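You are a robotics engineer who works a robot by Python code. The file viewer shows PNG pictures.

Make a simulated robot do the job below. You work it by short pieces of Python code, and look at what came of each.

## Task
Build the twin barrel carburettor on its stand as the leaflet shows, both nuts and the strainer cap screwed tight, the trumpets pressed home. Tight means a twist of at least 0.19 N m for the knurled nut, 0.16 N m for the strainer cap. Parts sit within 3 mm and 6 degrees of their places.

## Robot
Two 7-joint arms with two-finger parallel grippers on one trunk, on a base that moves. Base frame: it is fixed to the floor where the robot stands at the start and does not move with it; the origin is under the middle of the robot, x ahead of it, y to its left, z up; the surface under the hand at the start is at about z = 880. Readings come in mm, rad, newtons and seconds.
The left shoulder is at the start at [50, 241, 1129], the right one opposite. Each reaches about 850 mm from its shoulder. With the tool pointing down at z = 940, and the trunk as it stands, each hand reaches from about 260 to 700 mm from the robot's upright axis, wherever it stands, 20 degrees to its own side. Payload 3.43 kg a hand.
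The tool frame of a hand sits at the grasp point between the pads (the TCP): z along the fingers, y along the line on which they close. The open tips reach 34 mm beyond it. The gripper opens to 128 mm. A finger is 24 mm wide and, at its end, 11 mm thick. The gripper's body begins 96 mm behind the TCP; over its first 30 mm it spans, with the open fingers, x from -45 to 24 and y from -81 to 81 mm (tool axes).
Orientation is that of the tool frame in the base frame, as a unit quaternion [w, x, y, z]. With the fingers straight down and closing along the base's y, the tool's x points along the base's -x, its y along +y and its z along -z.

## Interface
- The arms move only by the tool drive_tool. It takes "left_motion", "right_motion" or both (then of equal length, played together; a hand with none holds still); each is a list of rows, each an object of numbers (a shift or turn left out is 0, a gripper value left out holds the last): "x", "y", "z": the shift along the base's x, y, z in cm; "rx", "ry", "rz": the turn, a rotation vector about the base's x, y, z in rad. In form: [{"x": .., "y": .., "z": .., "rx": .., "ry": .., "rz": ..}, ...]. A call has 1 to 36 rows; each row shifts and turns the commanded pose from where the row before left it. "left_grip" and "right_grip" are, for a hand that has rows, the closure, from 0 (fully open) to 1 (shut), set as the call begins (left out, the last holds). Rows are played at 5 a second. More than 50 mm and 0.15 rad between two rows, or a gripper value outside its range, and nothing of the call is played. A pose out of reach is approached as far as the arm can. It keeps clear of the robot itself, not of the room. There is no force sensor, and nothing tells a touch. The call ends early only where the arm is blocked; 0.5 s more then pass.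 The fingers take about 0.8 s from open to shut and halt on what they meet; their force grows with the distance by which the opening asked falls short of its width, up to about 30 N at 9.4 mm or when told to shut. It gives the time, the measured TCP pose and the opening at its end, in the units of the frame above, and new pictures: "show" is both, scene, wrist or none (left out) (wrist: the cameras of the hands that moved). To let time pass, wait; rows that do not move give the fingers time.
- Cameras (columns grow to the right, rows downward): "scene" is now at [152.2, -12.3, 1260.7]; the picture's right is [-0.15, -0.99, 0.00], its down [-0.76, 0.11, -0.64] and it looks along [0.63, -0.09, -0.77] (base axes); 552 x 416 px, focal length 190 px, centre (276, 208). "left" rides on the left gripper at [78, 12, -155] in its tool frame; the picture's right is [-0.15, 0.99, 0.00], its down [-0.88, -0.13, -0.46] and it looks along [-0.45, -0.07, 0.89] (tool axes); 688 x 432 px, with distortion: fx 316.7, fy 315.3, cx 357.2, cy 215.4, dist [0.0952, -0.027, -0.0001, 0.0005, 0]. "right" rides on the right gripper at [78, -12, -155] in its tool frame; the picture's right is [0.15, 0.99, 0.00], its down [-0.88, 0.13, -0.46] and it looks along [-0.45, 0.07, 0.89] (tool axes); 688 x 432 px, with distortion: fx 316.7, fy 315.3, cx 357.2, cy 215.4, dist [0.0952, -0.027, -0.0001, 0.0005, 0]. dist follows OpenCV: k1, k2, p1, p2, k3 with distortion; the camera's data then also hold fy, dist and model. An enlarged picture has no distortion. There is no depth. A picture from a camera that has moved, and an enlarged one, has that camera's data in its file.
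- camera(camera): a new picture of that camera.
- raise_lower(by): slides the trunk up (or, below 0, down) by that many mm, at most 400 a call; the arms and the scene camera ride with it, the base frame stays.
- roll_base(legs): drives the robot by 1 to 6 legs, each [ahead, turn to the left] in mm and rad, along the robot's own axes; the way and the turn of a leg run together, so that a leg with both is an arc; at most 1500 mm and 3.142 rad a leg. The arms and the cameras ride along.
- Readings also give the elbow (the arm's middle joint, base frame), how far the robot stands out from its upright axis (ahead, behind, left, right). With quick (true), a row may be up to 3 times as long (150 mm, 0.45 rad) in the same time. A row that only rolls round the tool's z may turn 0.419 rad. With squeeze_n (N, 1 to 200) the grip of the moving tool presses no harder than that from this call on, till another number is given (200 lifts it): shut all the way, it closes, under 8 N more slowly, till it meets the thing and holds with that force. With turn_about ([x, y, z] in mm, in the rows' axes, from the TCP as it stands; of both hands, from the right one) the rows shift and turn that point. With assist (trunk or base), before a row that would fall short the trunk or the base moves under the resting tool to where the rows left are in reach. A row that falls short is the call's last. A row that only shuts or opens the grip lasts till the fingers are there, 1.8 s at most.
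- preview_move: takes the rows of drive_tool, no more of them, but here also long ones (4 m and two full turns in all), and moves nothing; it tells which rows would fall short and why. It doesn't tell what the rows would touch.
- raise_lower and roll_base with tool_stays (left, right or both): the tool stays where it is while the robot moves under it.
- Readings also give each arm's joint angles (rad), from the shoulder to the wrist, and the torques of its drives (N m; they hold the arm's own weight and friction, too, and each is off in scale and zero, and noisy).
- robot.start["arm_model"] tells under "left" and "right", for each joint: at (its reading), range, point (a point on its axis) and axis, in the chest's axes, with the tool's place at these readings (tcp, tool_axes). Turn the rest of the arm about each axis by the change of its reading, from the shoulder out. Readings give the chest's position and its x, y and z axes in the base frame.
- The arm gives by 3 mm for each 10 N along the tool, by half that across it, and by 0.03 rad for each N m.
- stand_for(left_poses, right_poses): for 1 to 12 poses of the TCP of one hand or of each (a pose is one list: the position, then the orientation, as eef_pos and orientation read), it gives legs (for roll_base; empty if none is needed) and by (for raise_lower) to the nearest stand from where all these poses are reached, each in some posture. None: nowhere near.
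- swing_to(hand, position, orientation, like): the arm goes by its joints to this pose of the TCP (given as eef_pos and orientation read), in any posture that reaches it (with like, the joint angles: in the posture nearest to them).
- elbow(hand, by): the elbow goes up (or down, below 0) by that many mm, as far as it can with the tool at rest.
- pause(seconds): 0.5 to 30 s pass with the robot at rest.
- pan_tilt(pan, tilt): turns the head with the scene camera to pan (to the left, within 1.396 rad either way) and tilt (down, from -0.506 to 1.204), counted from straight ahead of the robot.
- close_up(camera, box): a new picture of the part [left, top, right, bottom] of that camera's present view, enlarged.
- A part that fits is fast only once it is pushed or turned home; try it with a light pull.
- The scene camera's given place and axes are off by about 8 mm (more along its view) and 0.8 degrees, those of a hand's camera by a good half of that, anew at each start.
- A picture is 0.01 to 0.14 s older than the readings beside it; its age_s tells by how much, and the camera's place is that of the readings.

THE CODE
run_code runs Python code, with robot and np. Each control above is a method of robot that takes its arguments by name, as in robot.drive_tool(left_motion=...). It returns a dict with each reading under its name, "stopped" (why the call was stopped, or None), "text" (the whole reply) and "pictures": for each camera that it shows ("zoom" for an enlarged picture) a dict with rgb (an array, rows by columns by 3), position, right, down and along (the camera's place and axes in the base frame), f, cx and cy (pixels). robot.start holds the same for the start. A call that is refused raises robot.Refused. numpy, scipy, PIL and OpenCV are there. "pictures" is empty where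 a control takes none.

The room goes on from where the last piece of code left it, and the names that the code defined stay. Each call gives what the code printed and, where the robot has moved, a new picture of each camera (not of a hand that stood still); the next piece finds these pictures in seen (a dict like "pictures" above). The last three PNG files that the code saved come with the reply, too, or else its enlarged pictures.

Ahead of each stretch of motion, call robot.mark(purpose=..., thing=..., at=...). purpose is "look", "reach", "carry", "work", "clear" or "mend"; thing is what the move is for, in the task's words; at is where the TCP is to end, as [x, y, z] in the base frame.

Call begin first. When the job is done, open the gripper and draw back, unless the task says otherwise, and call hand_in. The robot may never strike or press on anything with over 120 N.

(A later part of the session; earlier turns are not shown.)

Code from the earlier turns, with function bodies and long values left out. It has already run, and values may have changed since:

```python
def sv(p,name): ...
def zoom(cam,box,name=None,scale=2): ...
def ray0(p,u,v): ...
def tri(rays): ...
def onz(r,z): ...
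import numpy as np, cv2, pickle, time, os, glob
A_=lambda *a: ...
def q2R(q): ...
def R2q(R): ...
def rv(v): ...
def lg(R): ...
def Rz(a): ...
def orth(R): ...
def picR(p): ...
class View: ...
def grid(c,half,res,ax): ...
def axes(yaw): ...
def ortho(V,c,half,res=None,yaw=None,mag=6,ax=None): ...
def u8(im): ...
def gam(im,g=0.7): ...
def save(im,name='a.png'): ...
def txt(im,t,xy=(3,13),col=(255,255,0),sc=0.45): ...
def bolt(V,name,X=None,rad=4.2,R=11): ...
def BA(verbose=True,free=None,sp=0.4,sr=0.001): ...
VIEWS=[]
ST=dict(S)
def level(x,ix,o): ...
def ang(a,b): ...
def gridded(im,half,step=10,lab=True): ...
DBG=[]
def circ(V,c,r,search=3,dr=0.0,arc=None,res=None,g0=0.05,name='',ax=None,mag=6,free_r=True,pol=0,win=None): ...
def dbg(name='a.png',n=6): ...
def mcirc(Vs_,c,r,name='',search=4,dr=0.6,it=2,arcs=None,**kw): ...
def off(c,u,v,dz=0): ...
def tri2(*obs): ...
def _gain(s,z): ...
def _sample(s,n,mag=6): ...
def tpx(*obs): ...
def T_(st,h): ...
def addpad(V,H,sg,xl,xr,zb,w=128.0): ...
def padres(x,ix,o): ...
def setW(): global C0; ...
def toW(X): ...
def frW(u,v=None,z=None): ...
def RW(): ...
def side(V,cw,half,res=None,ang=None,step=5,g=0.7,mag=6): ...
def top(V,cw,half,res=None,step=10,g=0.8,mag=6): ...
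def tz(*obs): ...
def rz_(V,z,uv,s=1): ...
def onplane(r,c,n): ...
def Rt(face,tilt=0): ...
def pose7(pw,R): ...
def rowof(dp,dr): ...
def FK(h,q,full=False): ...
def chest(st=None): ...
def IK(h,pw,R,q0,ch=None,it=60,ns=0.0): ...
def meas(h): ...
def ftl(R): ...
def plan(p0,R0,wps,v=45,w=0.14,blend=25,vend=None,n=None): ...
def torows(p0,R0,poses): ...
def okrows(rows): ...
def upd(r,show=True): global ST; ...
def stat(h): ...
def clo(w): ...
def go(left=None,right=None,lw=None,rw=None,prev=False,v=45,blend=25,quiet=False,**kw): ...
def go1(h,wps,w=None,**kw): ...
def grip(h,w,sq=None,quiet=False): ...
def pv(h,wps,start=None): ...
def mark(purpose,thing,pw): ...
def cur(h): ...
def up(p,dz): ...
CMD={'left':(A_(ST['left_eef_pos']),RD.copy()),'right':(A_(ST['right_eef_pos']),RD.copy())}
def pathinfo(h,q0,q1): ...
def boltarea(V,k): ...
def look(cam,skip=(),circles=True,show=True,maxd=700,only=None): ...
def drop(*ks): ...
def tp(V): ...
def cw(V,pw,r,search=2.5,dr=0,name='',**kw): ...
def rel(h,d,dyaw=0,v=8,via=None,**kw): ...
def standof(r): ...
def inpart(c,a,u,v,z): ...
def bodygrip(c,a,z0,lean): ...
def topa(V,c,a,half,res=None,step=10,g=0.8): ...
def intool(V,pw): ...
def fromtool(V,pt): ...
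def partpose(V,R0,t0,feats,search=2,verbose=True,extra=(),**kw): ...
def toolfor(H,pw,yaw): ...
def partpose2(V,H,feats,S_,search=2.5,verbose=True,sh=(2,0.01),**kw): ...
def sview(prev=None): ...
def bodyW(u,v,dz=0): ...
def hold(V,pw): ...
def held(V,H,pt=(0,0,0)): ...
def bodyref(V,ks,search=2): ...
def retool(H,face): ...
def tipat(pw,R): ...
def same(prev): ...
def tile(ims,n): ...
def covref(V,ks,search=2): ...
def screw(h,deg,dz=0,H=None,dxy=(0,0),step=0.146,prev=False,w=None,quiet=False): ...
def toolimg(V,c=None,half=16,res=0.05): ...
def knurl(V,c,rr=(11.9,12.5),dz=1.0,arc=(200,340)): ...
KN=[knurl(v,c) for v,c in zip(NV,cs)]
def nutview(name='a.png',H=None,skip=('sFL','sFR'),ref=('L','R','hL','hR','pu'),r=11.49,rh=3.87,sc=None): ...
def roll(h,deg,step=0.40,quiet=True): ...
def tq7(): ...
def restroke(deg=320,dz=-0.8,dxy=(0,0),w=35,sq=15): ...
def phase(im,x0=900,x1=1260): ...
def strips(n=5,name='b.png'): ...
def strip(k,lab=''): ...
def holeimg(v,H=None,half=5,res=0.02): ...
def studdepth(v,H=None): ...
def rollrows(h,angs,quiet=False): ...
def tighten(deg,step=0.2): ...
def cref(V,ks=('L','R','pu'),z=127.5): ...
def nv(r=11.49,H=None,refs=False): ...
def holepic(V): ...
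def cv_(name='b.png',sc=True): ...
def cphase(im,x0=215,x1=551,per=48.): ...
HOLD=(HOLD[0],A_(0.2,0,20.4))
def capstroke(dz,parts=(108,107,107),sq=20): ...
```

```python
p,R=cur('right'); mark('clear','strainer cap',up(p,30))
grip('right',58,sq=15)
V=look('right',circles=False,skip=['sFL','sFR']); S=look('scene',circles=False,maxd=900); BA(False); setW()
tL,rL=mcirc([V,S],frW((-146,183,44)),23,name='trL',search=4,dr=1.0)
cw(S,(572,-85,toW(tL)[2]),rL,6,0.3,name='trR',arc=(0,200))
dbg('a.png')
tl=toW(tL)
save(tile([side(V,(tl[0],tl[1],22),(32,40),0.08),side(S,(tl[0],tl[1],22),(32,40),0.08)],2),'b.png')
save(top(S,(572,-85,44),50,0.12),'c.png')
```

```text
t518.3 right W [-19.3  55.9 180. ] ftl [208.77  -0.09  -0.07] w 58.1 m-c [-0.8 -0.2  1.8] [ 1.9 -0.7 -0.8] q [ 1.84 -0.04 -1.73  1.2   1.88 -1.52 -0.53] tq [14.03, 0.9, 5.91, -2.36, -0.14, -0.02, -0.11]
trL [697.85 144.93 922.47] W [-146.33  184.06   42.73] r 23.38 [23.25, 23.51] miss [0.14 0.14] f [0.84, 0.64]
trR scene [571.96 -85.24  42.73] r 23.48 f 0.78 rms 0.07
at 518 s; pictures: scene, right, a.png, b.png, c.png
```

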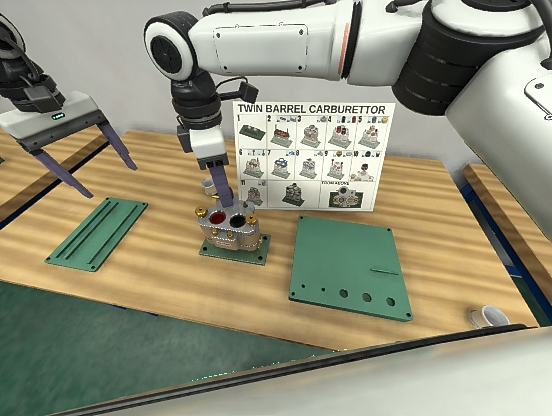

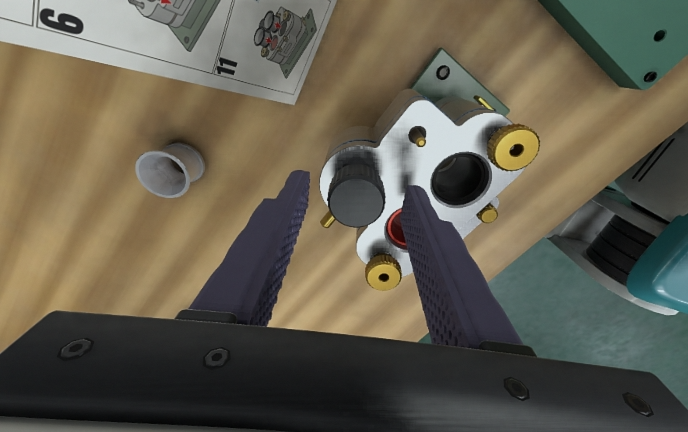

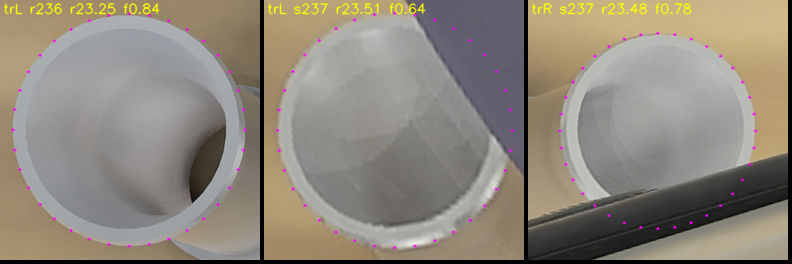

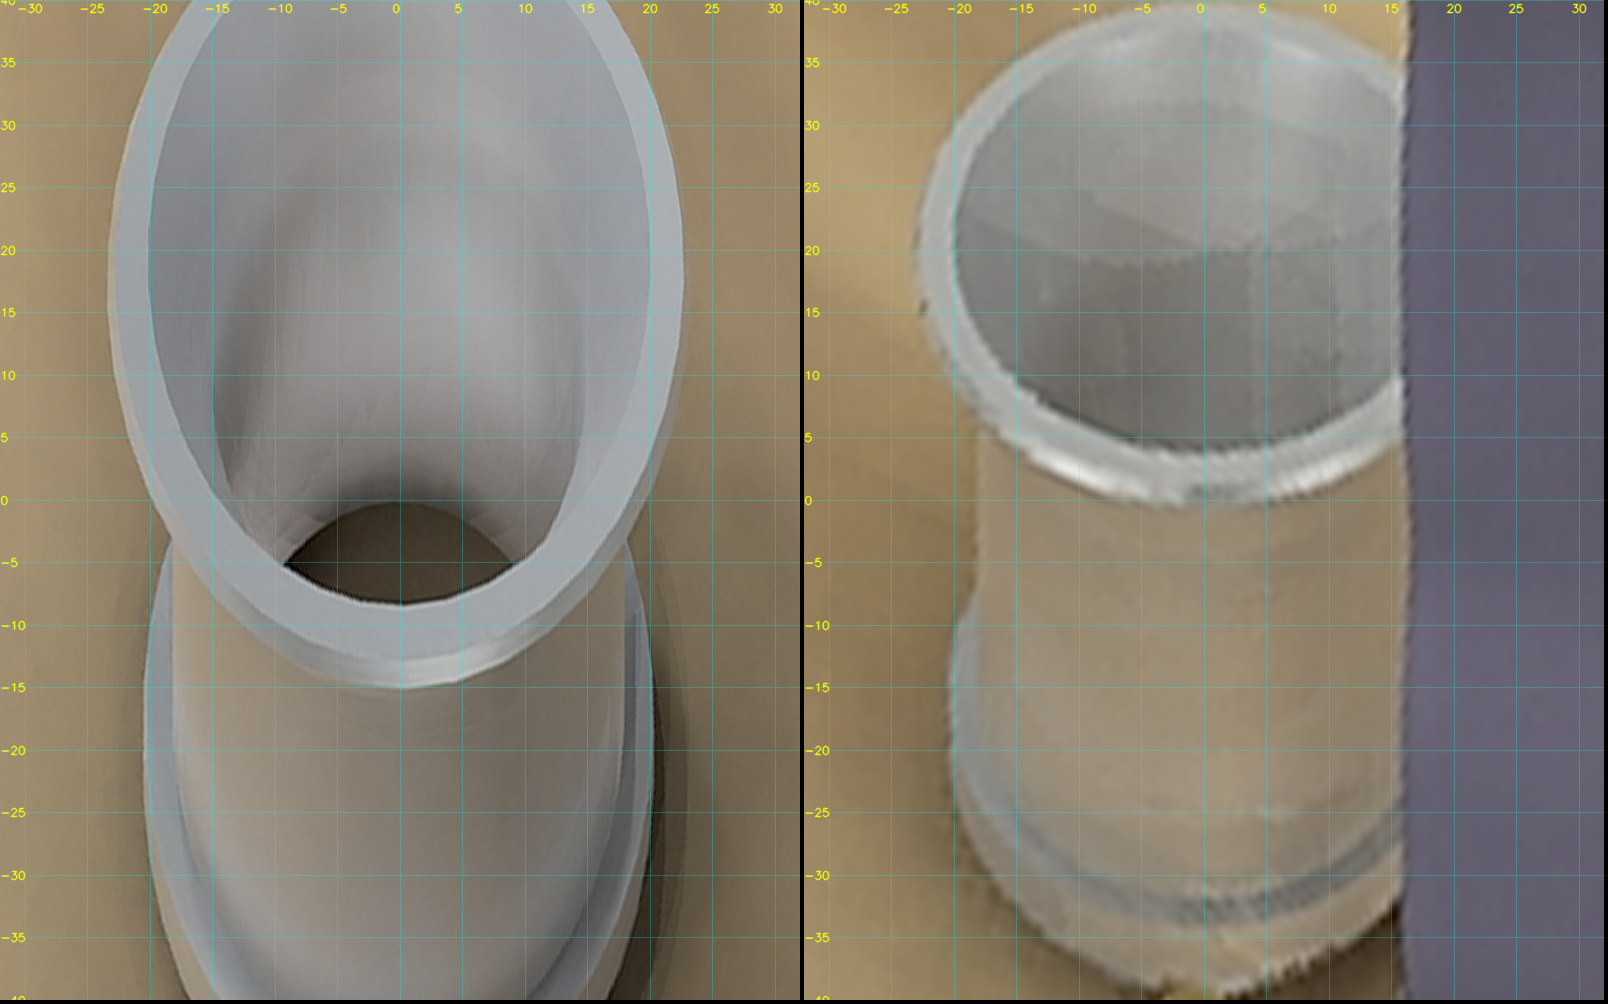

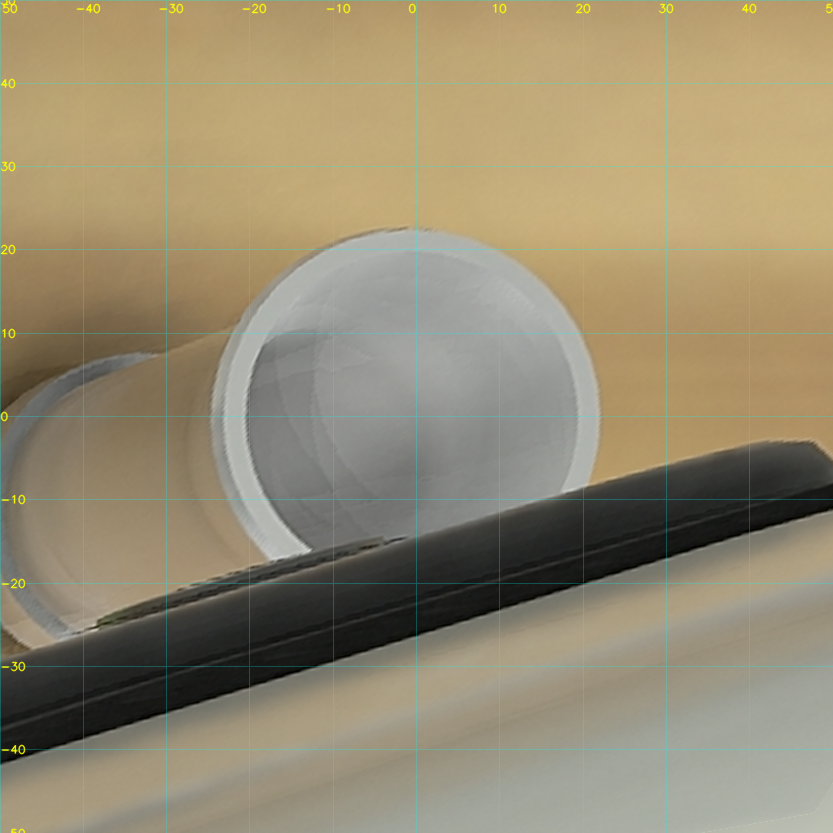

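```python
tL,rL=mcirc([V,S],frW((-146.3,184,43.7)),20.0,name='trL',search=1.5,dr=0.3); tl=toW(tL)
tr=cw(S,(572,-85,tl[2]),rL,3,0.3,name='trR',arc=(0,200)); DBG.clear()
pR,RR=cur('right'); pL,RL=cur('left')
for lean in (0,3,5):
    R_=Rt(224,lean); g=tipat(A_(tr[0],tr[1],tl[2]-10),R_); print(lean,g.round(1),(RW().T@R_[:,2]).round(2))
    pv('right',[(up(pR,35),RR),((250,30,215),Rt(215,lean)),((480,-20,150),R_),(up(g,60),R_),(up(g,30),R_),(g,R_),(up(g,40),R_),((450,0,170),Rt(210,lean)),((150,0,250),Rt(180,lean)),((24,0,240),Rt(180,lean)),((24,0,185),Rt(180,lean))])
for lean in (0,3):
    R_=Rt(40,lean); g=tipat(A_(tl[0],tl[1],tl[2]-10),R_); print(lean,g.round(1))
    pv('left',[((-230,110,160),Rt(100,lean)),(up(g,60),R_),(up(g,30),R_),(g,R_),(up(g,40),R_),((-110,100,220),R_),((-24,0,245),R_),((-24,0,185),R_)])
```

```text
trL [698.06 145.19 922.99] W [-146.65  184.18   43.25] r 19.97 [20.02, 19.93] miss [0.11 0.11] f [0.99, 0.77]
trR scene [572.18 -84.91  43.25] r 19.96 f 0.82 rms 0.06
0 [572.2 -84.9  67.2] [ 0.  0. -1.]
pv right every row is in reach
3 [573.5 -83.7  67.2] [-0.04 -0.04 -1.  ]
pv right every row is in reach
5 [574.3 -82.9  67.1] [-0.06 -0.06 -1.  ]
pv right every row is in reach
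0 [-146.6  184.2   67.2]
pv left left hand would fall short: row 2, 3, 4, 5, 6, 7, 8 (row 2: joint 7 at its end (1 is at the shoulder); short by 87.0 mm and 0.785 rad; the last pose is in reach with the trunk moved by -300.0 mm; with assist the robot looks for a place from which the rows are in reach)
3 [-148.   183.    67.2]
pv left left hand would fall short: row 2, 3, 4, 5, 6, 7, 8 (row 2: joint 7 at its end (1 is at the shoulder); short by 82.0 mm and 0.75 rad; the last pose is in reach with the trunk moved by -300.0 mm; with assist the robot looks for a place from which the rows are in reach)
at 518 s; pictures: scene
```

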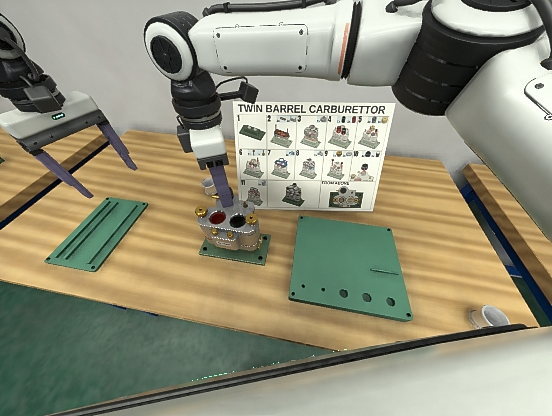

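```python
for lean in (0,):
    R_=Rt(160,lean); g=tipat(A_(tl[0],tl[1],tl[2]-10),R_); print(lean,g.round(1))
    pv('left',[((-230,110,160),R_),(up(g,60),R_),(up(g,30),R_),(g,R_),(up(g,40),R_),((-125,130,170),Rt(175)),((-80,60,245),Rt(200)),((-24,0,245),Rt(220)),((-24,0,185),Rt(220))])
q,e1,e2=IK('left',g,R_,A_(ST['left_joint angles'])); print(q.round(2),e1,e2)
q,e1,e2=IK('left',(-24,0,190),Rt(220),q); print(q.round(2),e1,e2)
```

```text
0 [-146.6  184.2   67.2]
pv left left hand would fall short: row 7, 8, 9 (row 7: the arm would meet the other arm; short by 83.0 mm and 0.332 rad; the last pose is in reach with the trunk moved by -300.0 mm; with assist the robot looks for a place from which the rows are in reach)
[ 1.62  0.1  -2.02  0.58 -1.17  1.37 -1.81] 2.0495186137532014e-13 3.4910627625531095e-16
[ 2.19  0.4  -2.07  1.8  -1.05  1.26 -0.03] 2.49399488080602e-13 2.1718470571312461e-16
at 518 s; pictures: scene
```

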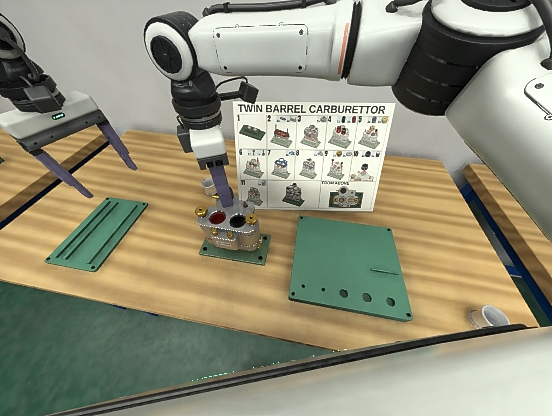

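```python
RtL=Rt(160); RtR=Rt(222); gL=A_(tl[0],tl[1],tl[2]+23); gR=A_(tr[0],tr[1],tl[2]+23)
wR=[(up(pR,34),RR,16),((250,25,215),Rt(214),45),(gR+A_(-30,18,75),RtR,45),(up(gR,28),RtR,18)]
wL=[((-265,72,180),RtL,12),(gL+A_(-14,-14,65),RtL,18),(up(gL,28),RtL,14)]
go(left=wL,right=wR,prev=True)
mark('reach','the two trumpets',gL)
go(left=wL,right=wR,lw=62,rw=62,blend=25)
VL=look('left',circles=False,skip=['sFL','sFR']); VR=look('right',circles=False,skip=['sFL','sFR']); BA(2); setW()
print(list(VL.obs),tp(VL)[0],list(VR.obs),tp(VR)[0])
cl=cw(VL,tl,20.0,4,0.3,name='trL'); cr=cw(VR,tr,20.0,4,0.3,name='trR'); print(intool(VL,cl),intool(VR,cr)); dbg('a.png')
```

```text
preview 20 right hand would fall short: row 14, 15, 16, 17, 18, 19 (row 14: joint 4 at its end (1 is at the shoulder); short by 43.0 mm and 0.017 rad; another posture of the arm reaches the last pose; with assist the robot looks for a place from which the rows are in reach)
t521.6 left W [-158.8  172.3  124.4] ftl [160.38  -0.21   0.36] w 62.1 m-c [-12.1 -11.9  30.1] [-7.1 -1.3  6.7] q [ 1.73  0.18 -1.98  0.72 -1.18  1.45 -1.77] tq [12.36, 0.11, 3.96, -0.79, -0.02, -0.14, 0.14]
t521.6 right W [415.3 -27.2 175. ] ftl [218.17  -0.04   0.25] w 61.9 m-c [-156.9   57.7   80.7] [ -2.9  -3.4 -66.9] q [ 1.96  1.56 -1.67  2.51  1.82 -1.74 -0.94] tq [4.33, -4.03, 4.57, -1.97, -0.04, -0.12, -0.05]
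scene [-7.38  5.19  0.85 -8.02  3.33  4.37] sd [0.16 0.29 0.33 0.31 0.29 0.27]
left [-1.79 -0.35  1.66 13.14  1.04  1.22] sd [0.15 0.16 0.38 0.63 0.64 0.42]
right [ 0.77  2.08  6.95  0.24 -4.62  4.96] sd [0.08 0.07 0.38 0.25 0.21 0.27]
238 left n 1 rms 0.03 dp [-0.25 -0.43 -0.43 -0.37  0.05  0.16] []
239 right n 2 rms 0.03 dp [-0.44 -0.18  0.07  0.15  0.08 -0.3 ] []
['gFR'] [-158.27  172.19  123.91] ['tFL', 'tFR'] [415.62 -27.6  175.01]
trL left [-145.66  183.12   43.25] r 20.05 f 0.99 rms 0.03
trR right [571.73 -85.69  43.25] r 20.03 f 0.91 rms 0.03
[  7.91 -14.96  80.62] [ 86.4  141.9  132.31]
at 522 s; pictures: scene, right, left, a.png
```

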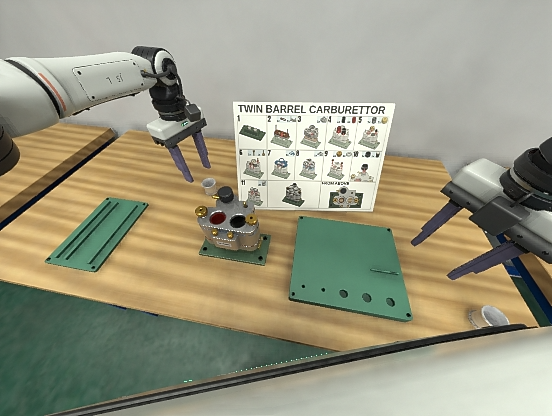

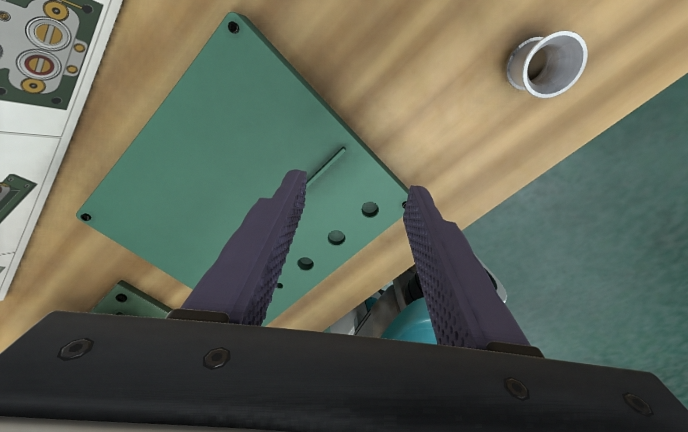

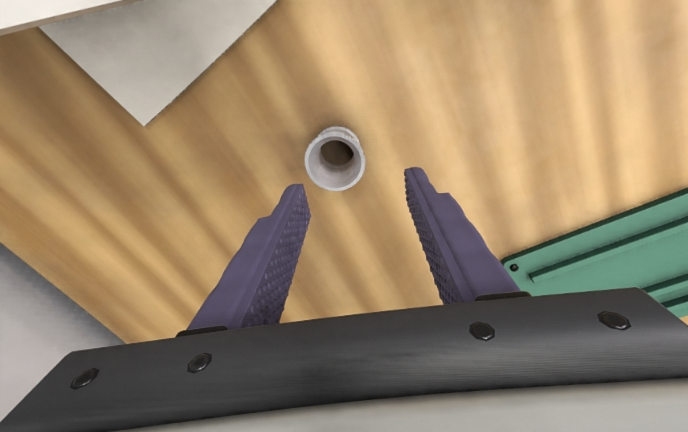

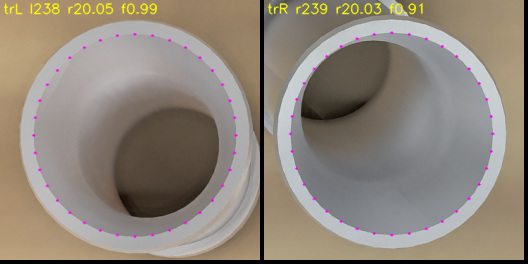

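```python
print(ST['text'][:1800])
def replan(p0,R0,wps,blend=25):
    w=[(frW(x[0]),)+tuple(x[1:]) for x in wps]; n=None
    while True:
        ps=plan(frW(p0),R0,w,v=45,blend=blend,n=n); rows=torows(frW(p0),R0,ps)
        if okrows(rows): return ps
        n=len(rows)+1
psR=replan(pR,RR,wR); psL=replan(pL,RL,wL)
for i in range(11,15): print(i+1,toW(psR[i][0]).round(1),ftl(psR[i][1]).round(1),toW(psL[min(i,len(psL)-1)][0]).round(1))
print(meas('right')[0],meas('left')[0])
```

```text
t: 521.6
left_eef_pos: [690.7, 160.5, 1004.1]
left_orientation: [-0.003, -0.435, 0.9, 0.002]
left_grip_width: 62.1
left_joint angles: [1.728, 0.185, -1.976, 0.716, -1.182, 1.454, -1.768]
left_joint torques: [12.36, 0.11, 3.96, -0.79, -0.02, -0.14, 0.14]
left_elbow: [417.3, 281.0, 1270.2]
right_eef_pos: [316.9, -318.7, 1054.7]
right_orientation: [0.002, 0.816, -0.578, -0.001]
right_grip_width: 61.9
right_joint angles: [1.965, 1.56, -1.67, 2.508, 1.817, -1.744, -0.942]
right_joint torques: [4.33, -4.03, 4.57, -1.97, -0.04, -0.12, -0.05]
right_elbow: [133.8, -551.7, 1233.8]
right hand out of reach, approached as far as the arm can: row 14 (row 14: joint 4 at its end (1 is at the shoulder); short by 45.0 mm and 0.017 rad)
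left joints allow a turn about the tool's z of: [1.222, -4.887]
right joints allow a turn about the tool's z of: [3.84, -1.92]
trunk travel left (down, up): [-399.0, 2.0]
robot x, y, heading: [63.1, -0.9, -0.0]
stands out: [695.0, 280.0, 352.0, 613.0]
chest position: [62.1, 0.1, 1228.0]
chest axes: [[1.0, 0.0001, 0.0001], [-0.0001, 1.0, -0.0001], [-0.0001, 0.0001, 1.0]]
head pan, tilt: [-0.148, 0.883]
12 [374.7 -14.2 183.5] [217.4   0.    0. ] [-177.6  154.2  139.2]
13 [414.8 -26.9 173.4] [218.5   0.    0. ] [-166.5  164.7  132.4]
14 [455.  -39.5 163.2] [219.6   0.    0. ] [-158.8  172.1  123.3]
15 [495.2 -52.1 153.1] [220.7   0.    0. ] [-153.6  177.2  112.6]
[415.31 -27.24 174.94] [-158.76  172.28  124.34]
at 522 s; pictures: none, as the robot has not moved
```

```python
print(robot.preview_move(right_motion=[{'z':0.0}])['text'])
CMD['left']=(psL[13][0].copy(),psL[13][1].copy())
CMD['right']=(psR[12][0].copy(),psR[12][1].copy())
for d in ((0,-3,0),(0,-10,0),(0,-30,0),(40.2,-12.6,-10.2)):
    pv('right',[(cur('right')[0]+A_(d),cur('right')[1])])
# min radius about the shoulder
for pt in [(450,-10,165),(490,-15,150),(530,-35,135),(555,-60,120),(572,-85,95),(572,-85,130)]:
    q,e1,e2=IK('right',pt,RtR,A_(ST['right_joint angles'])); print(pt,q.round(2),round(e1,1))
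```

```text
every row is in reach
pv right every row is in reach
pv right right hand would fall short: row 1 (row 1: joint 4 at its end (1 is at the shoulder); short by 9.0 mm and 0.0 rad; the last pose is in reach with the trunk moved by -50.0 mm; with assist the robot looks for a place from which the rows are in reach)
pv right right hand would fall short: row 1 (row 1: joint 4 at its end (1 is at the shoulder); short by 29.0 mm and 0.0 rad; the last pose is in reach with the trunk moved by -100.0 mm; with assist the robot looks for a place from which the rows are in reach)
pv right right hand would fall short: row 1 (row 1: joint 4 at its end (1 is at the shoulder); short by 33.0 mm and 0.0 rad; the last pose is in reach with the trunk moved by -50.0 mm; with assist the robot looks for a place from which the rows are in reach)
(450, -10, 165) [ 1.94  1.68 -1.69  2.45  1.74 -1.76 -1.19] 0.0
(490, -15, 150) [ 1.93  1.84 -1.71  2.44  1.67 -1.78 -1.37] 0.0
(530, -35, 135) [ 1.92  2.04 -1.72  2.45  1.6  -1.8  -1.55] 0.0
(555, -60, 120) [ 1.9   2.21 -1.73  2.48  1.54 -1.79 -1.7 ] 0.0
(572, -85, 95) [ 1.86  2.36 -1.78  2.5   1.45 -1.73 -1.83] 0.0
(572, -85, 130) [ 1.94  2.33 -1.66  2.5   1.56 -1.88 -1.8 ] 0.0
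at 522 s; pictures: scene
```

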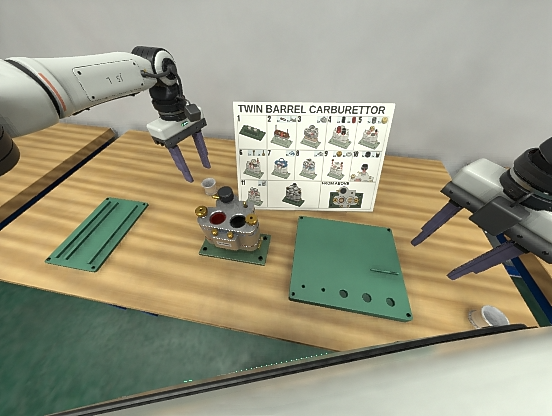

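```python
RtR=Rt(222,3); gR=tipat(A_(572.0,-85.3,43.3-12),RtR); gL=A_(-146.2,183.0,65.3)
wR=[((495,-12,152),Rt(220,2),45),((555,-48,122),RtR,40),(up(gR,32),RtR,30),(gR,RtR,10)]
wL=[(up(gL,28),RtL,12),(gL,RtL,8)]
go(left=wL,right=wR,prev=True,blend=14)
```

```text
preview 10 every row is in reach
at 522 s; pictures: scene
```

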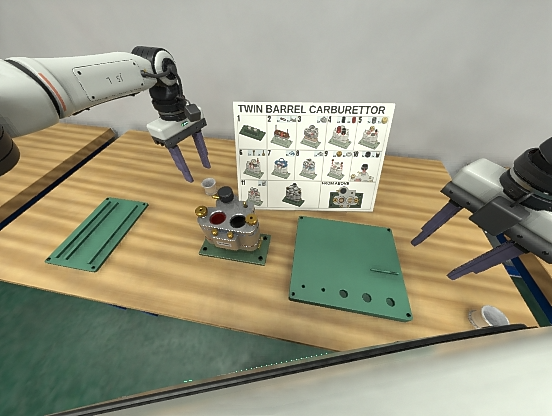

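```python
wR=[((495,-12,152),Rt(220,2),45),((555,-48,118),RtR,40),(up(gR,34),RtR,30),(up(gR,20),RtR,10)]
mark('reach','the two trumpets',gL)
go(left=wL,right=wR,blend=14)
VL2=look('left',circles=False,skip=['sFL','sFR']); VR2=look('right',circles=False,skip=['sFL','sFR']); BA(False); setW()
print(list(VL2.obs),tp(VL2)[0],list(VR2.obs),tp(VR2)[0])
cl=cw(VL2,tl,20.0,4,0.3,name='trL'); cr=cw(VR2,tr,20.0,4,0.3,name='trR'); print(intool(VL2,cl),intool(VR2,cr)); dbg('a.png')
```

```text
t523.6 left W [-146.4  184.4   65. ] ftl [160.38  -0.11   0.31] w 62.1 m-c [-0.2  1.4 -0.3] [-5.7  0.1  6.7] q [ 1.61  0.1  -1.99  0.58 -1.2   1.38 -1.8 ] tq [12.68, 0.09, 3.58, -1.21, 0.02, -0.16, 0.16]
t523.6 right W [573.1 -85.5  86.9] ftl [221.73   2.96  -0.1 ] w 61.9 m-c [-0.2 -1.4  1.7] [ 1.8  0.6 -4.8] q [ 1.75  2.33 -1.76  2.45  1.5  -1.64 -1.84] tq [-1.9, -2.41, 5.13, 0.41, -0.16, 0.03, 0.01]
[] [-146.4   184.41   65.04] [] [573.09 -85.53  86.94]
trL left [-146.43  184.03   43.25] r 20.03 f 0.99 rms 0.03
trR right [571.51 -85.91  43.25] r 20.08 f 1.00 rms 0.03
[ 0.06  0.29 21.79] [ 0.77 -0.7  43.71]
at 524 s; pictures: scene, right, left, a.png
```

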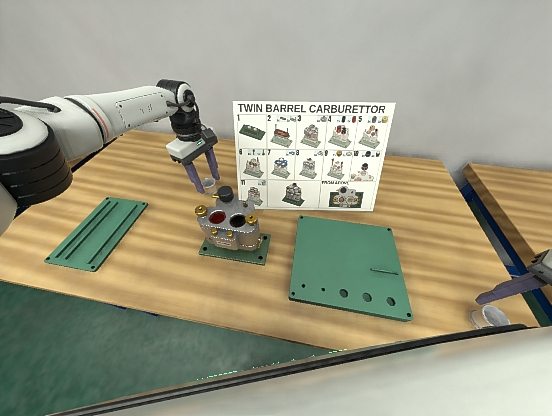

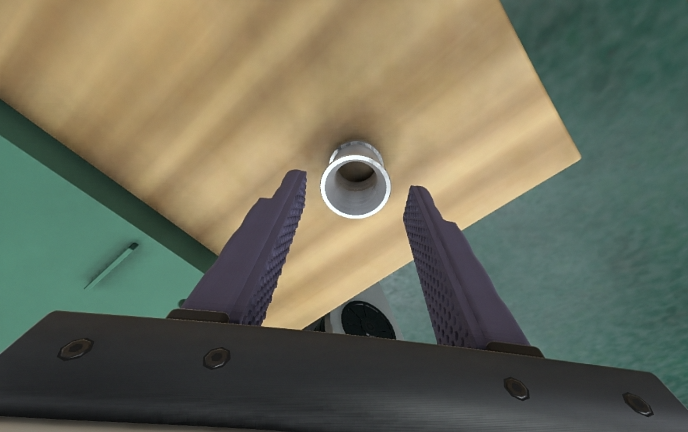

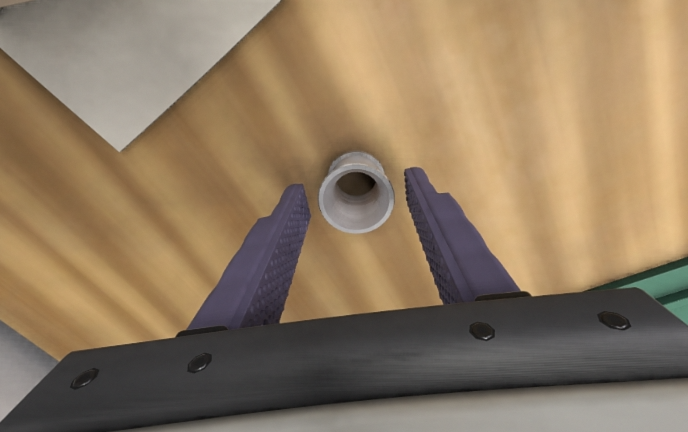

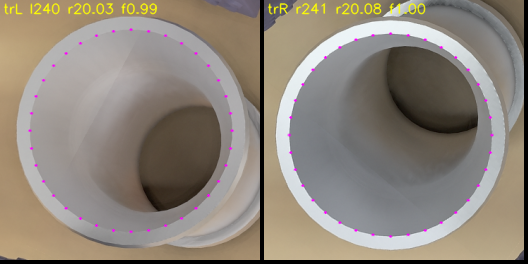

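```python
p,R=cur('right'); g=p+A_(-0.5,0.3,-21.3)
go(left=[(cur('left')[0],cur('left')[1])],right=[(g,R,6)],lw=0,blend=0,squeeze_n=22)
VR3=look('right',circles=False,skip=['sFL','sFR']); cr=cw(VR3,tr,20.0,4,0.3,name='trR'); print(intool(VR3,cr))
if np.abs(intool(VR3,cr)[:2]).max()<2: grip('right',0,sq=22)
stat('left')
VL3=look('left',circles=False,skip=['sFL','sFR']); VR3=look('right',circles=False,skip=['sFL','sFR'])
def trum(V,c,r=20.0):
    c,rr,f,rms=circ(V,frW(c),r,3,0.3,name='tr'); o=V.pose()[1]; c2=toW(o+(c-o)*r/rr); print('  trumpet',toW(c).round(2),'byR',c2.round(2),'r %.2f f %.2f'%(rr,f),'in tool',intool(V,toW(c)).round(2),intool(V,c2).round(2)); return toW(c),c2
cl,cl2=trum(VL3,tl); cr,cr2=trum(VR3,tr); dbg('a.png')
HL=hold(VL3,(cl+cl2)/2); HR=hold(VR3,(cr+cr2)/2)
```

```text
t525.1 left W [-146.5  184.5   65. ] ftl [160.38  -0.11   0.31] w 45.1 m-c [-0.3  1.5 -0.3] [-5.7  0.1  6.7] q [ 1.61  0.1  -1.99  0.59 -1.2   1.38 -1.8 ] tq [12.03, 0.02, 3.42, -0.59, 0.09, -0.05, 0.06]
t525.1 right W [572.  -83.6  66.5] ftl [221.73   2.96  -0.1 ] w 61.9 m-c [-0.8  0.2  2.6] [ 1.8  0.6 -4.8] q [ 1.74  2.33 -1.84  2.44  1.44 -1.57 -1.84] tq [-1.55, -1.37, 5.3, 0.55, -0.08, -0.04, -0.05]
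trR right [571.56 -84.47  43.25] r 20.09 f 1.00 rms 0.03
[ 0.3   0.4  23.31]
t526.5 right W [572.  -83.5  66.2] ftl [221.73   2.96  -0.1 ] w 44.2 m-c [-0.9  0.3  2.3] [ 1.8  0.6 -4.8] q [ 1.74  2.33 -1.84  2.44  1.43 -1.57 -1.84] tq [-1.87, -1.92, 5.33, 0.74, -0.08, -0.06, -0.03]
t526.5 left W [-146.5  184.5   65. ] ftl [160.38  -0.11   0.31] w 45.1 m-c [-0.3  1.5 -0.3] [-5.7  0.1  6.7] q [ 1.61  0.1  -1.99  0.59 -1.2   1.38 -1.8 ] tq [12.31, -0.36, 3.4, -1.14, 0.07, -0.12, 0.08]
  trumpet [-146.55  184.41   43.25] byR [-146.42  184.35   43.57] r 20.04 f 0.89 in tool [-0.03 -0.02 21.79] [ 0.11  0.01 21.47]
  trumpet [571.29 -84.19  43.25] byR [571.58 -83.87  44.07] r 20.10 f 1.00 in tool [ 0.22  0.12 23.01] [ 0.61  0.07 22.16]
at 527 s; pictures: scene, right, left, a.png
```

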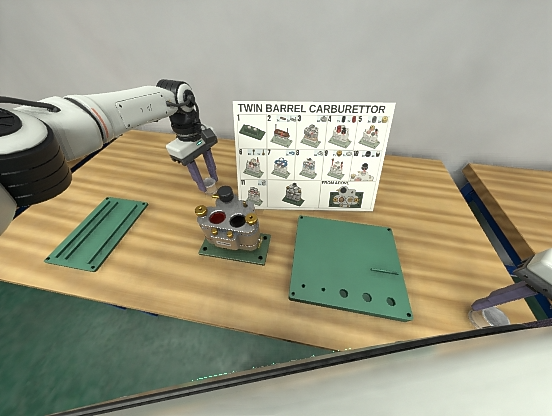

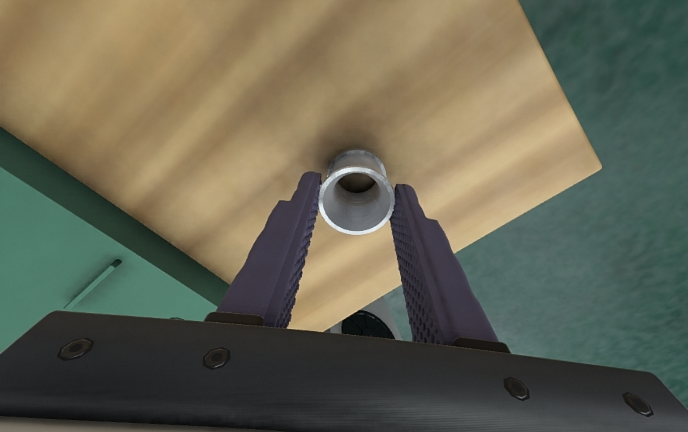

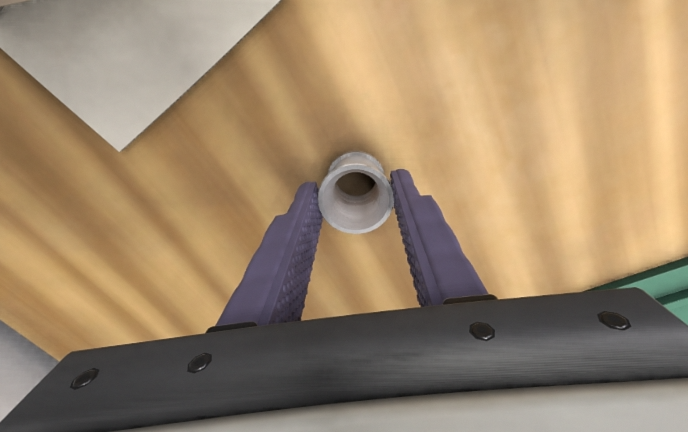

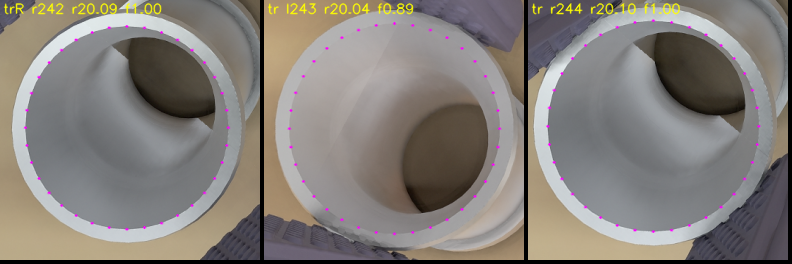

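```python
S=look('scene',circles=False,maxd=900); BA(False); setW(); Vq=VIEWS[236]
bR,_=mcirc([Vq,S],frW((24,-0.5,126.2)),20.1,name='boreR',search=2.5,dr=0.1,arcs={S.id:(100,330)})
bl=cw(S,(-24,0.5,126.2),20.1,2.5,0.1,name='boreL',arc=(30,200),free_r=False); br=cw(S,(24,-0.5,126.2),20.1,2.5,0.1,name='boreR',arc=(30,200),free_r=False)
nl=cw(S,(-58.2,1.35,146.6),11.49,2.5,0.1,name='nutL',free_r=False); nr=cw(S,(58.1,-1.3,146.7),11.49,2.5,0.1,name='nutR',free_r=False)
mcirc([Vq,S],frW((-58.2,1.35,146.6)),3.87,name='nutL',search=2,dr=0.1); mcirc([Vq,S],frW((58.1,-1.3,146.7)),3.87,name='nutR',search=2,dr=0.1)
dbg('a.png')
pL,RL=cur('left'); pR,RR=cur('right')
RL2=Rz(np.radians(60))@RL; gL2=A_(-23.6,-0.5,217); RR2=Rz(np.radians(-37))@RR
wL=[(up(pL,35),RL,14),((-135,130,195),Rz(np.radians(8))@RL,35),((-75,45,248),Rz(np.radians(42))@RL,35),(up(gL2,26),RL2,25),(gL2,RL2,9)]
wR=[(up(pR,35),RR,14),((558,-45,140),RR,30),((495,-2,180),Rz(np.radians(-8))@RR,32),((400,15,215),Rz(np.radians(-20))@RR,32),((275,15,243),RR2,28)]
go(left=wL,right=wR,prev=True,blend=22)
```

```text
boreR [ 468.88   43.09 1005.44] W [ 23.84   0.1  125.68] r 20.01 [20.07, 19.96] miss [0.09 0.09] f [0.79, 0.74]
boreL scene [-23.63   0.72 126.2 ] r 20.10 f 0.98 rms 0.06
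boreR scene [ 26.22  -2.59 126.2 ] r 20.10 f 0.46 rms 0.12
nutL scene [-58.23   1.26 146.6 ] r 11.49 f 0.82 rms 0.09
nutR scene [ 57.84  -1.2  146.7 ] r 11.49 f 0.75 rms 0.07
nutL [ 496.7   120.91 1025.61] W [-58.79   1.37 145.85] r 3.32 [3.44, 3.19] miss [0.44 0.44] f [0.58, 0.93]
nutR [ 456.93   11.18 1026.13] W [ 57.9   -0.93 146.37] r 3.68 [3.8, 3.56] miss [0.16 0.16] f [0.78, 0.63]
preview 17 every row is in reach
at 527 s; pictures: scene, a.png
```

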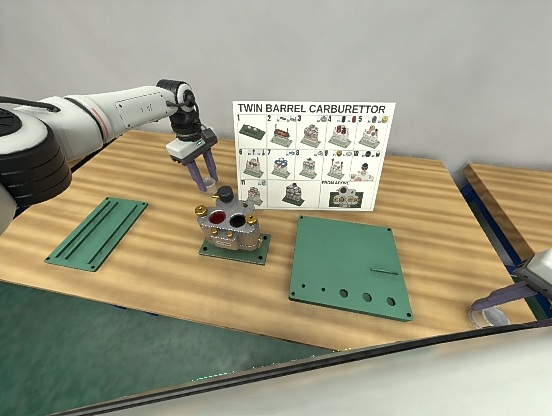

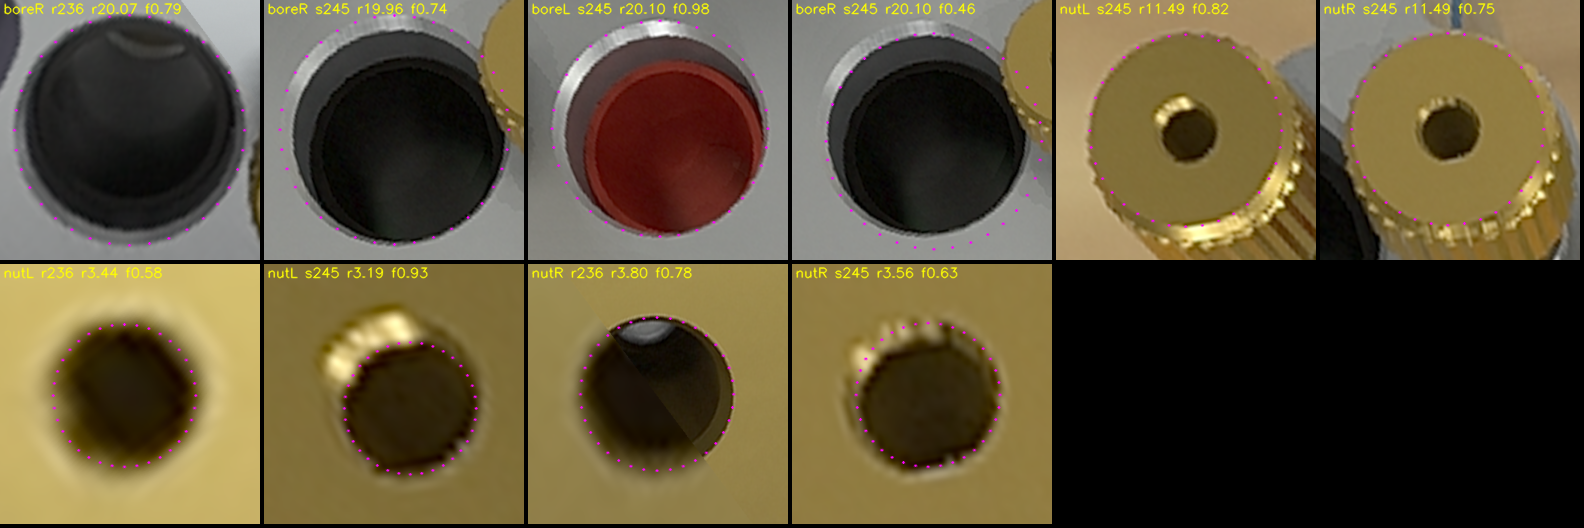

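```python
print(cur('left')[0],cur('right')[0],ST['t'])
assert np.allclose(cur('left')[0],pL) and np.allclose(cur('right')[0],pR)
mark('carry','left trumpet',up(gL2,-30))
go(left=wL,right=wR,blend=22)
V=look('left',circles=False,skip=['sFL','sFR']); S=look('scene',circles=False,maxd=900); BA(2); setW(); print(list(V.obs),tp(V)[0],ftl(tp(V)[1]))
c,c2=trum(V,held(V,HL)); print('foot',held(V,HL,(0,0,-43.5)))
dbg('a.png'); save(side(S,(-23.8,0.7,160),(45,50),0.1),'b.png'); save(top(V,(-23.8,0.7,126.2),45,0.09,step=5),'c.png')
```

```text
[-146.2  183.    65.3] [572.82 -83.81  63.95] 526.5
t530.4 left W [-23.9  -0.5 216.3] ftl [220.14   0.09   0.06] w 45.1 m-c [-0.3  0.  -0.7] [-1.9  0.5  2.5] q [ 2.25  0.4  -2.06  1.78 -0.99  1.3  -0.06] tq [8.69, 0.61, 6.17, -1.98, 0.03, -0.06, -0.01]
t530.4 right W [274.   14.4 245.3] ftl [184.73   3.19  -0.02] w 44.2 m-c [-1.  -0.6  2.3] [-0.   3.3 -4.7] q [ 1.9   0.96 -1.45  2.18  1.96 -1.72 -0.06] tq [9.82, -1.62, 6.0, -2.29, -0.03, 0.03, -0.14]
scene [-7.39  5.21  0.88 -8.    3.35  4.37] sd [0.16 0.29 0.33 0.3  0.29 0.27]
left [-1.76 -0.31  1.64 13.04  0.91  1.11] sd [0.15 0.16 0.38 0.62 0.62 0.41]
right [ 0.76  2.08  6.97  0.25 -4.63  4.97] sd [0.08 0.07 0.38 0.25 0.21 0.27]
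246 left n 2 rms 0.05 dp [ 0.09 -0.39  1.34  0.37 -0.37  0.63] []
247 scene n 11 rms 0.02 dp [ 0.01 -0.02  0.    0.07  0.13 -0.04] []
['tNL', 'gFR'] [-23.57  -0.28 217.69] [220.08  -0.05  -0.04]
  trumpet [-23.51  -0.18 196.06] byR [-23.45  -0.15 196.21] r 20.02 f 1.00 in tool [ 0.09 -0.01 21.63] [ 0.16 -0.   21.48]
foot [-23.69  -0.11 152.56]
at 530 s; pictures: scene, right, left, a.png, b.png, c.png
```

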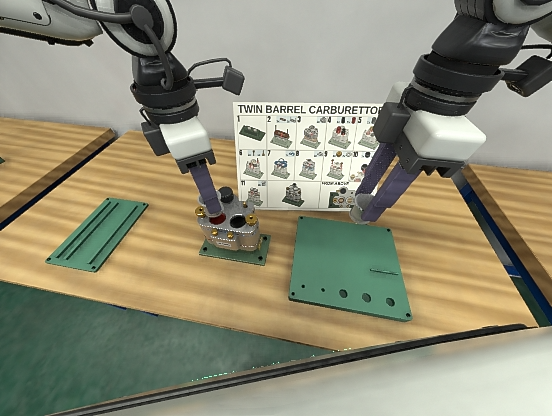

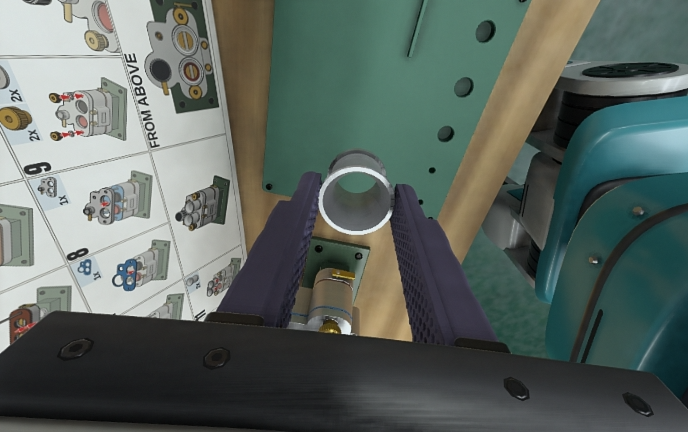

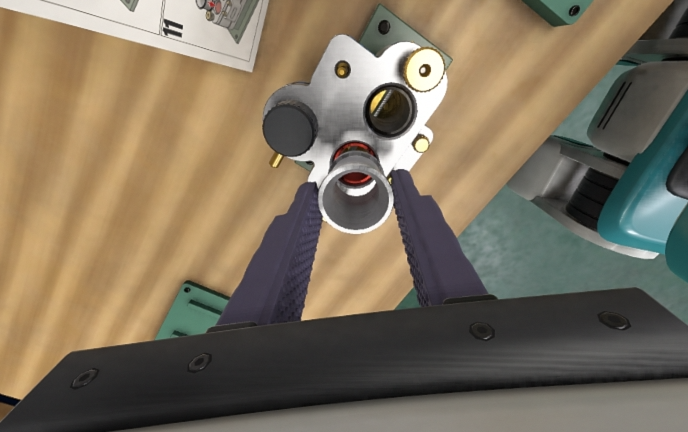

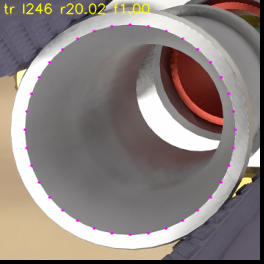

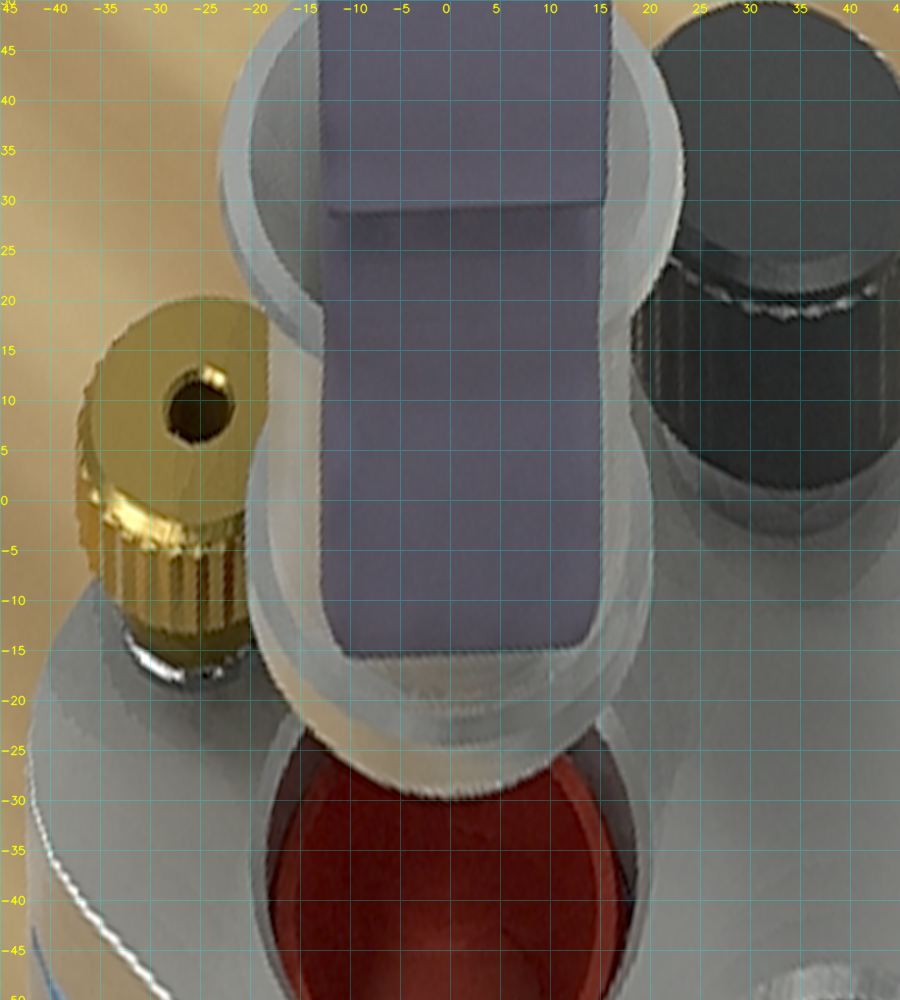

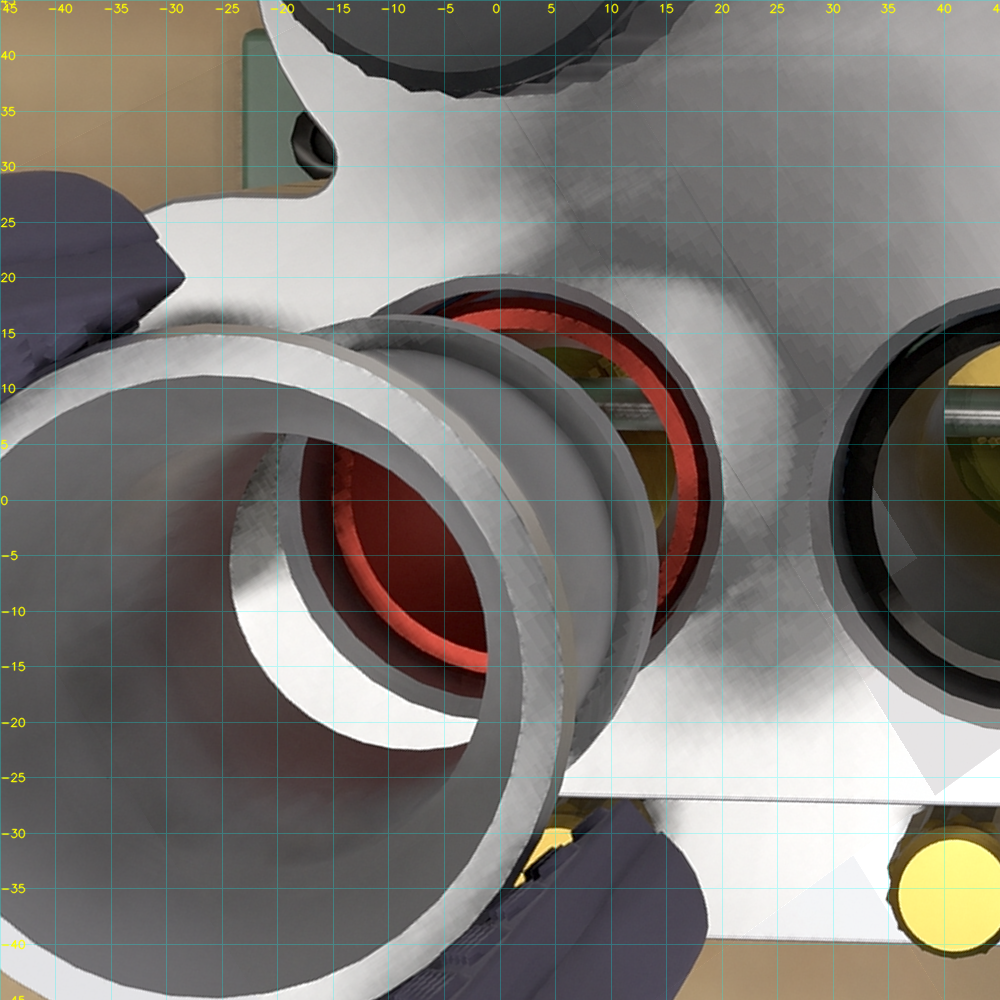

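```python
b1=cw(V,(-23.8,0.7,126.0),20.1,1.5,0.15,name='boreL',arc=(-40,115,185,262)); b2=cw(V,(24,0,126.0),20.1,1.5,0.15,name='boreR')
n2=cw(V,(57.9,-1.1,146.6),11.49,1.5,0.15,name='nutR'); cp=cw(V,(-18.8,55,158.8),15.5,1.5,0.2,name='cap')
f0=cw(VL3,held(VL3,HL,(0,0,-43.4)),15.5,1.5,1.0,name='foot0',arc=(100,220)); f1=cw(V,held(V,HL,(0,0,-43.4)),15.5,1.5,1.0,name='foot1',arc=(160,280))
print(intool(VL3,f0),intool(V,f1))
fl=cw(V,held(V,HL,(0,0,-35.8)),20.4,1.5,0.2,name='flange',arc=(-15,95)); fs=cw(S,held(V,HL,(0,0,-35.8)),20.4,1.5,0.2,name='flangeS',arc=(190,235,10,60))
dbg('a.png',4)
```

```text
boreL left [-23.81   0.88 126.  ] r 20.10 f 0.97 rms 0.05
boreR left [ 24.15  -0.18 126.  ] r 20.12 f 0.99 rms 0.04
nutR left [ 57.85  -1.41 146.6 ] r 11.53 f 1.00 rms 0.02
cap left [-18.76  54.78 158.8 ] r 15.49 f 1.00 rms 0.03
foot0 left [-145.91  184.19    0.03] r 15.42 f 0.83 rms 0.07
foot1 left [-23.38  -0.19 152.66] r 14.96 f 0.98 rms 0.03
[ 0.57 -0.18 65.03] [ 0.15  0.1  65.03]
flange left [-22.22   0.57 160.26] r 19.93 f 0.98 rms 0.04
flangeS scene [-23.43   0.02 160.26] r 20.35 f 0.85 rms 0.08
at 530 s; pictures: a.png
```

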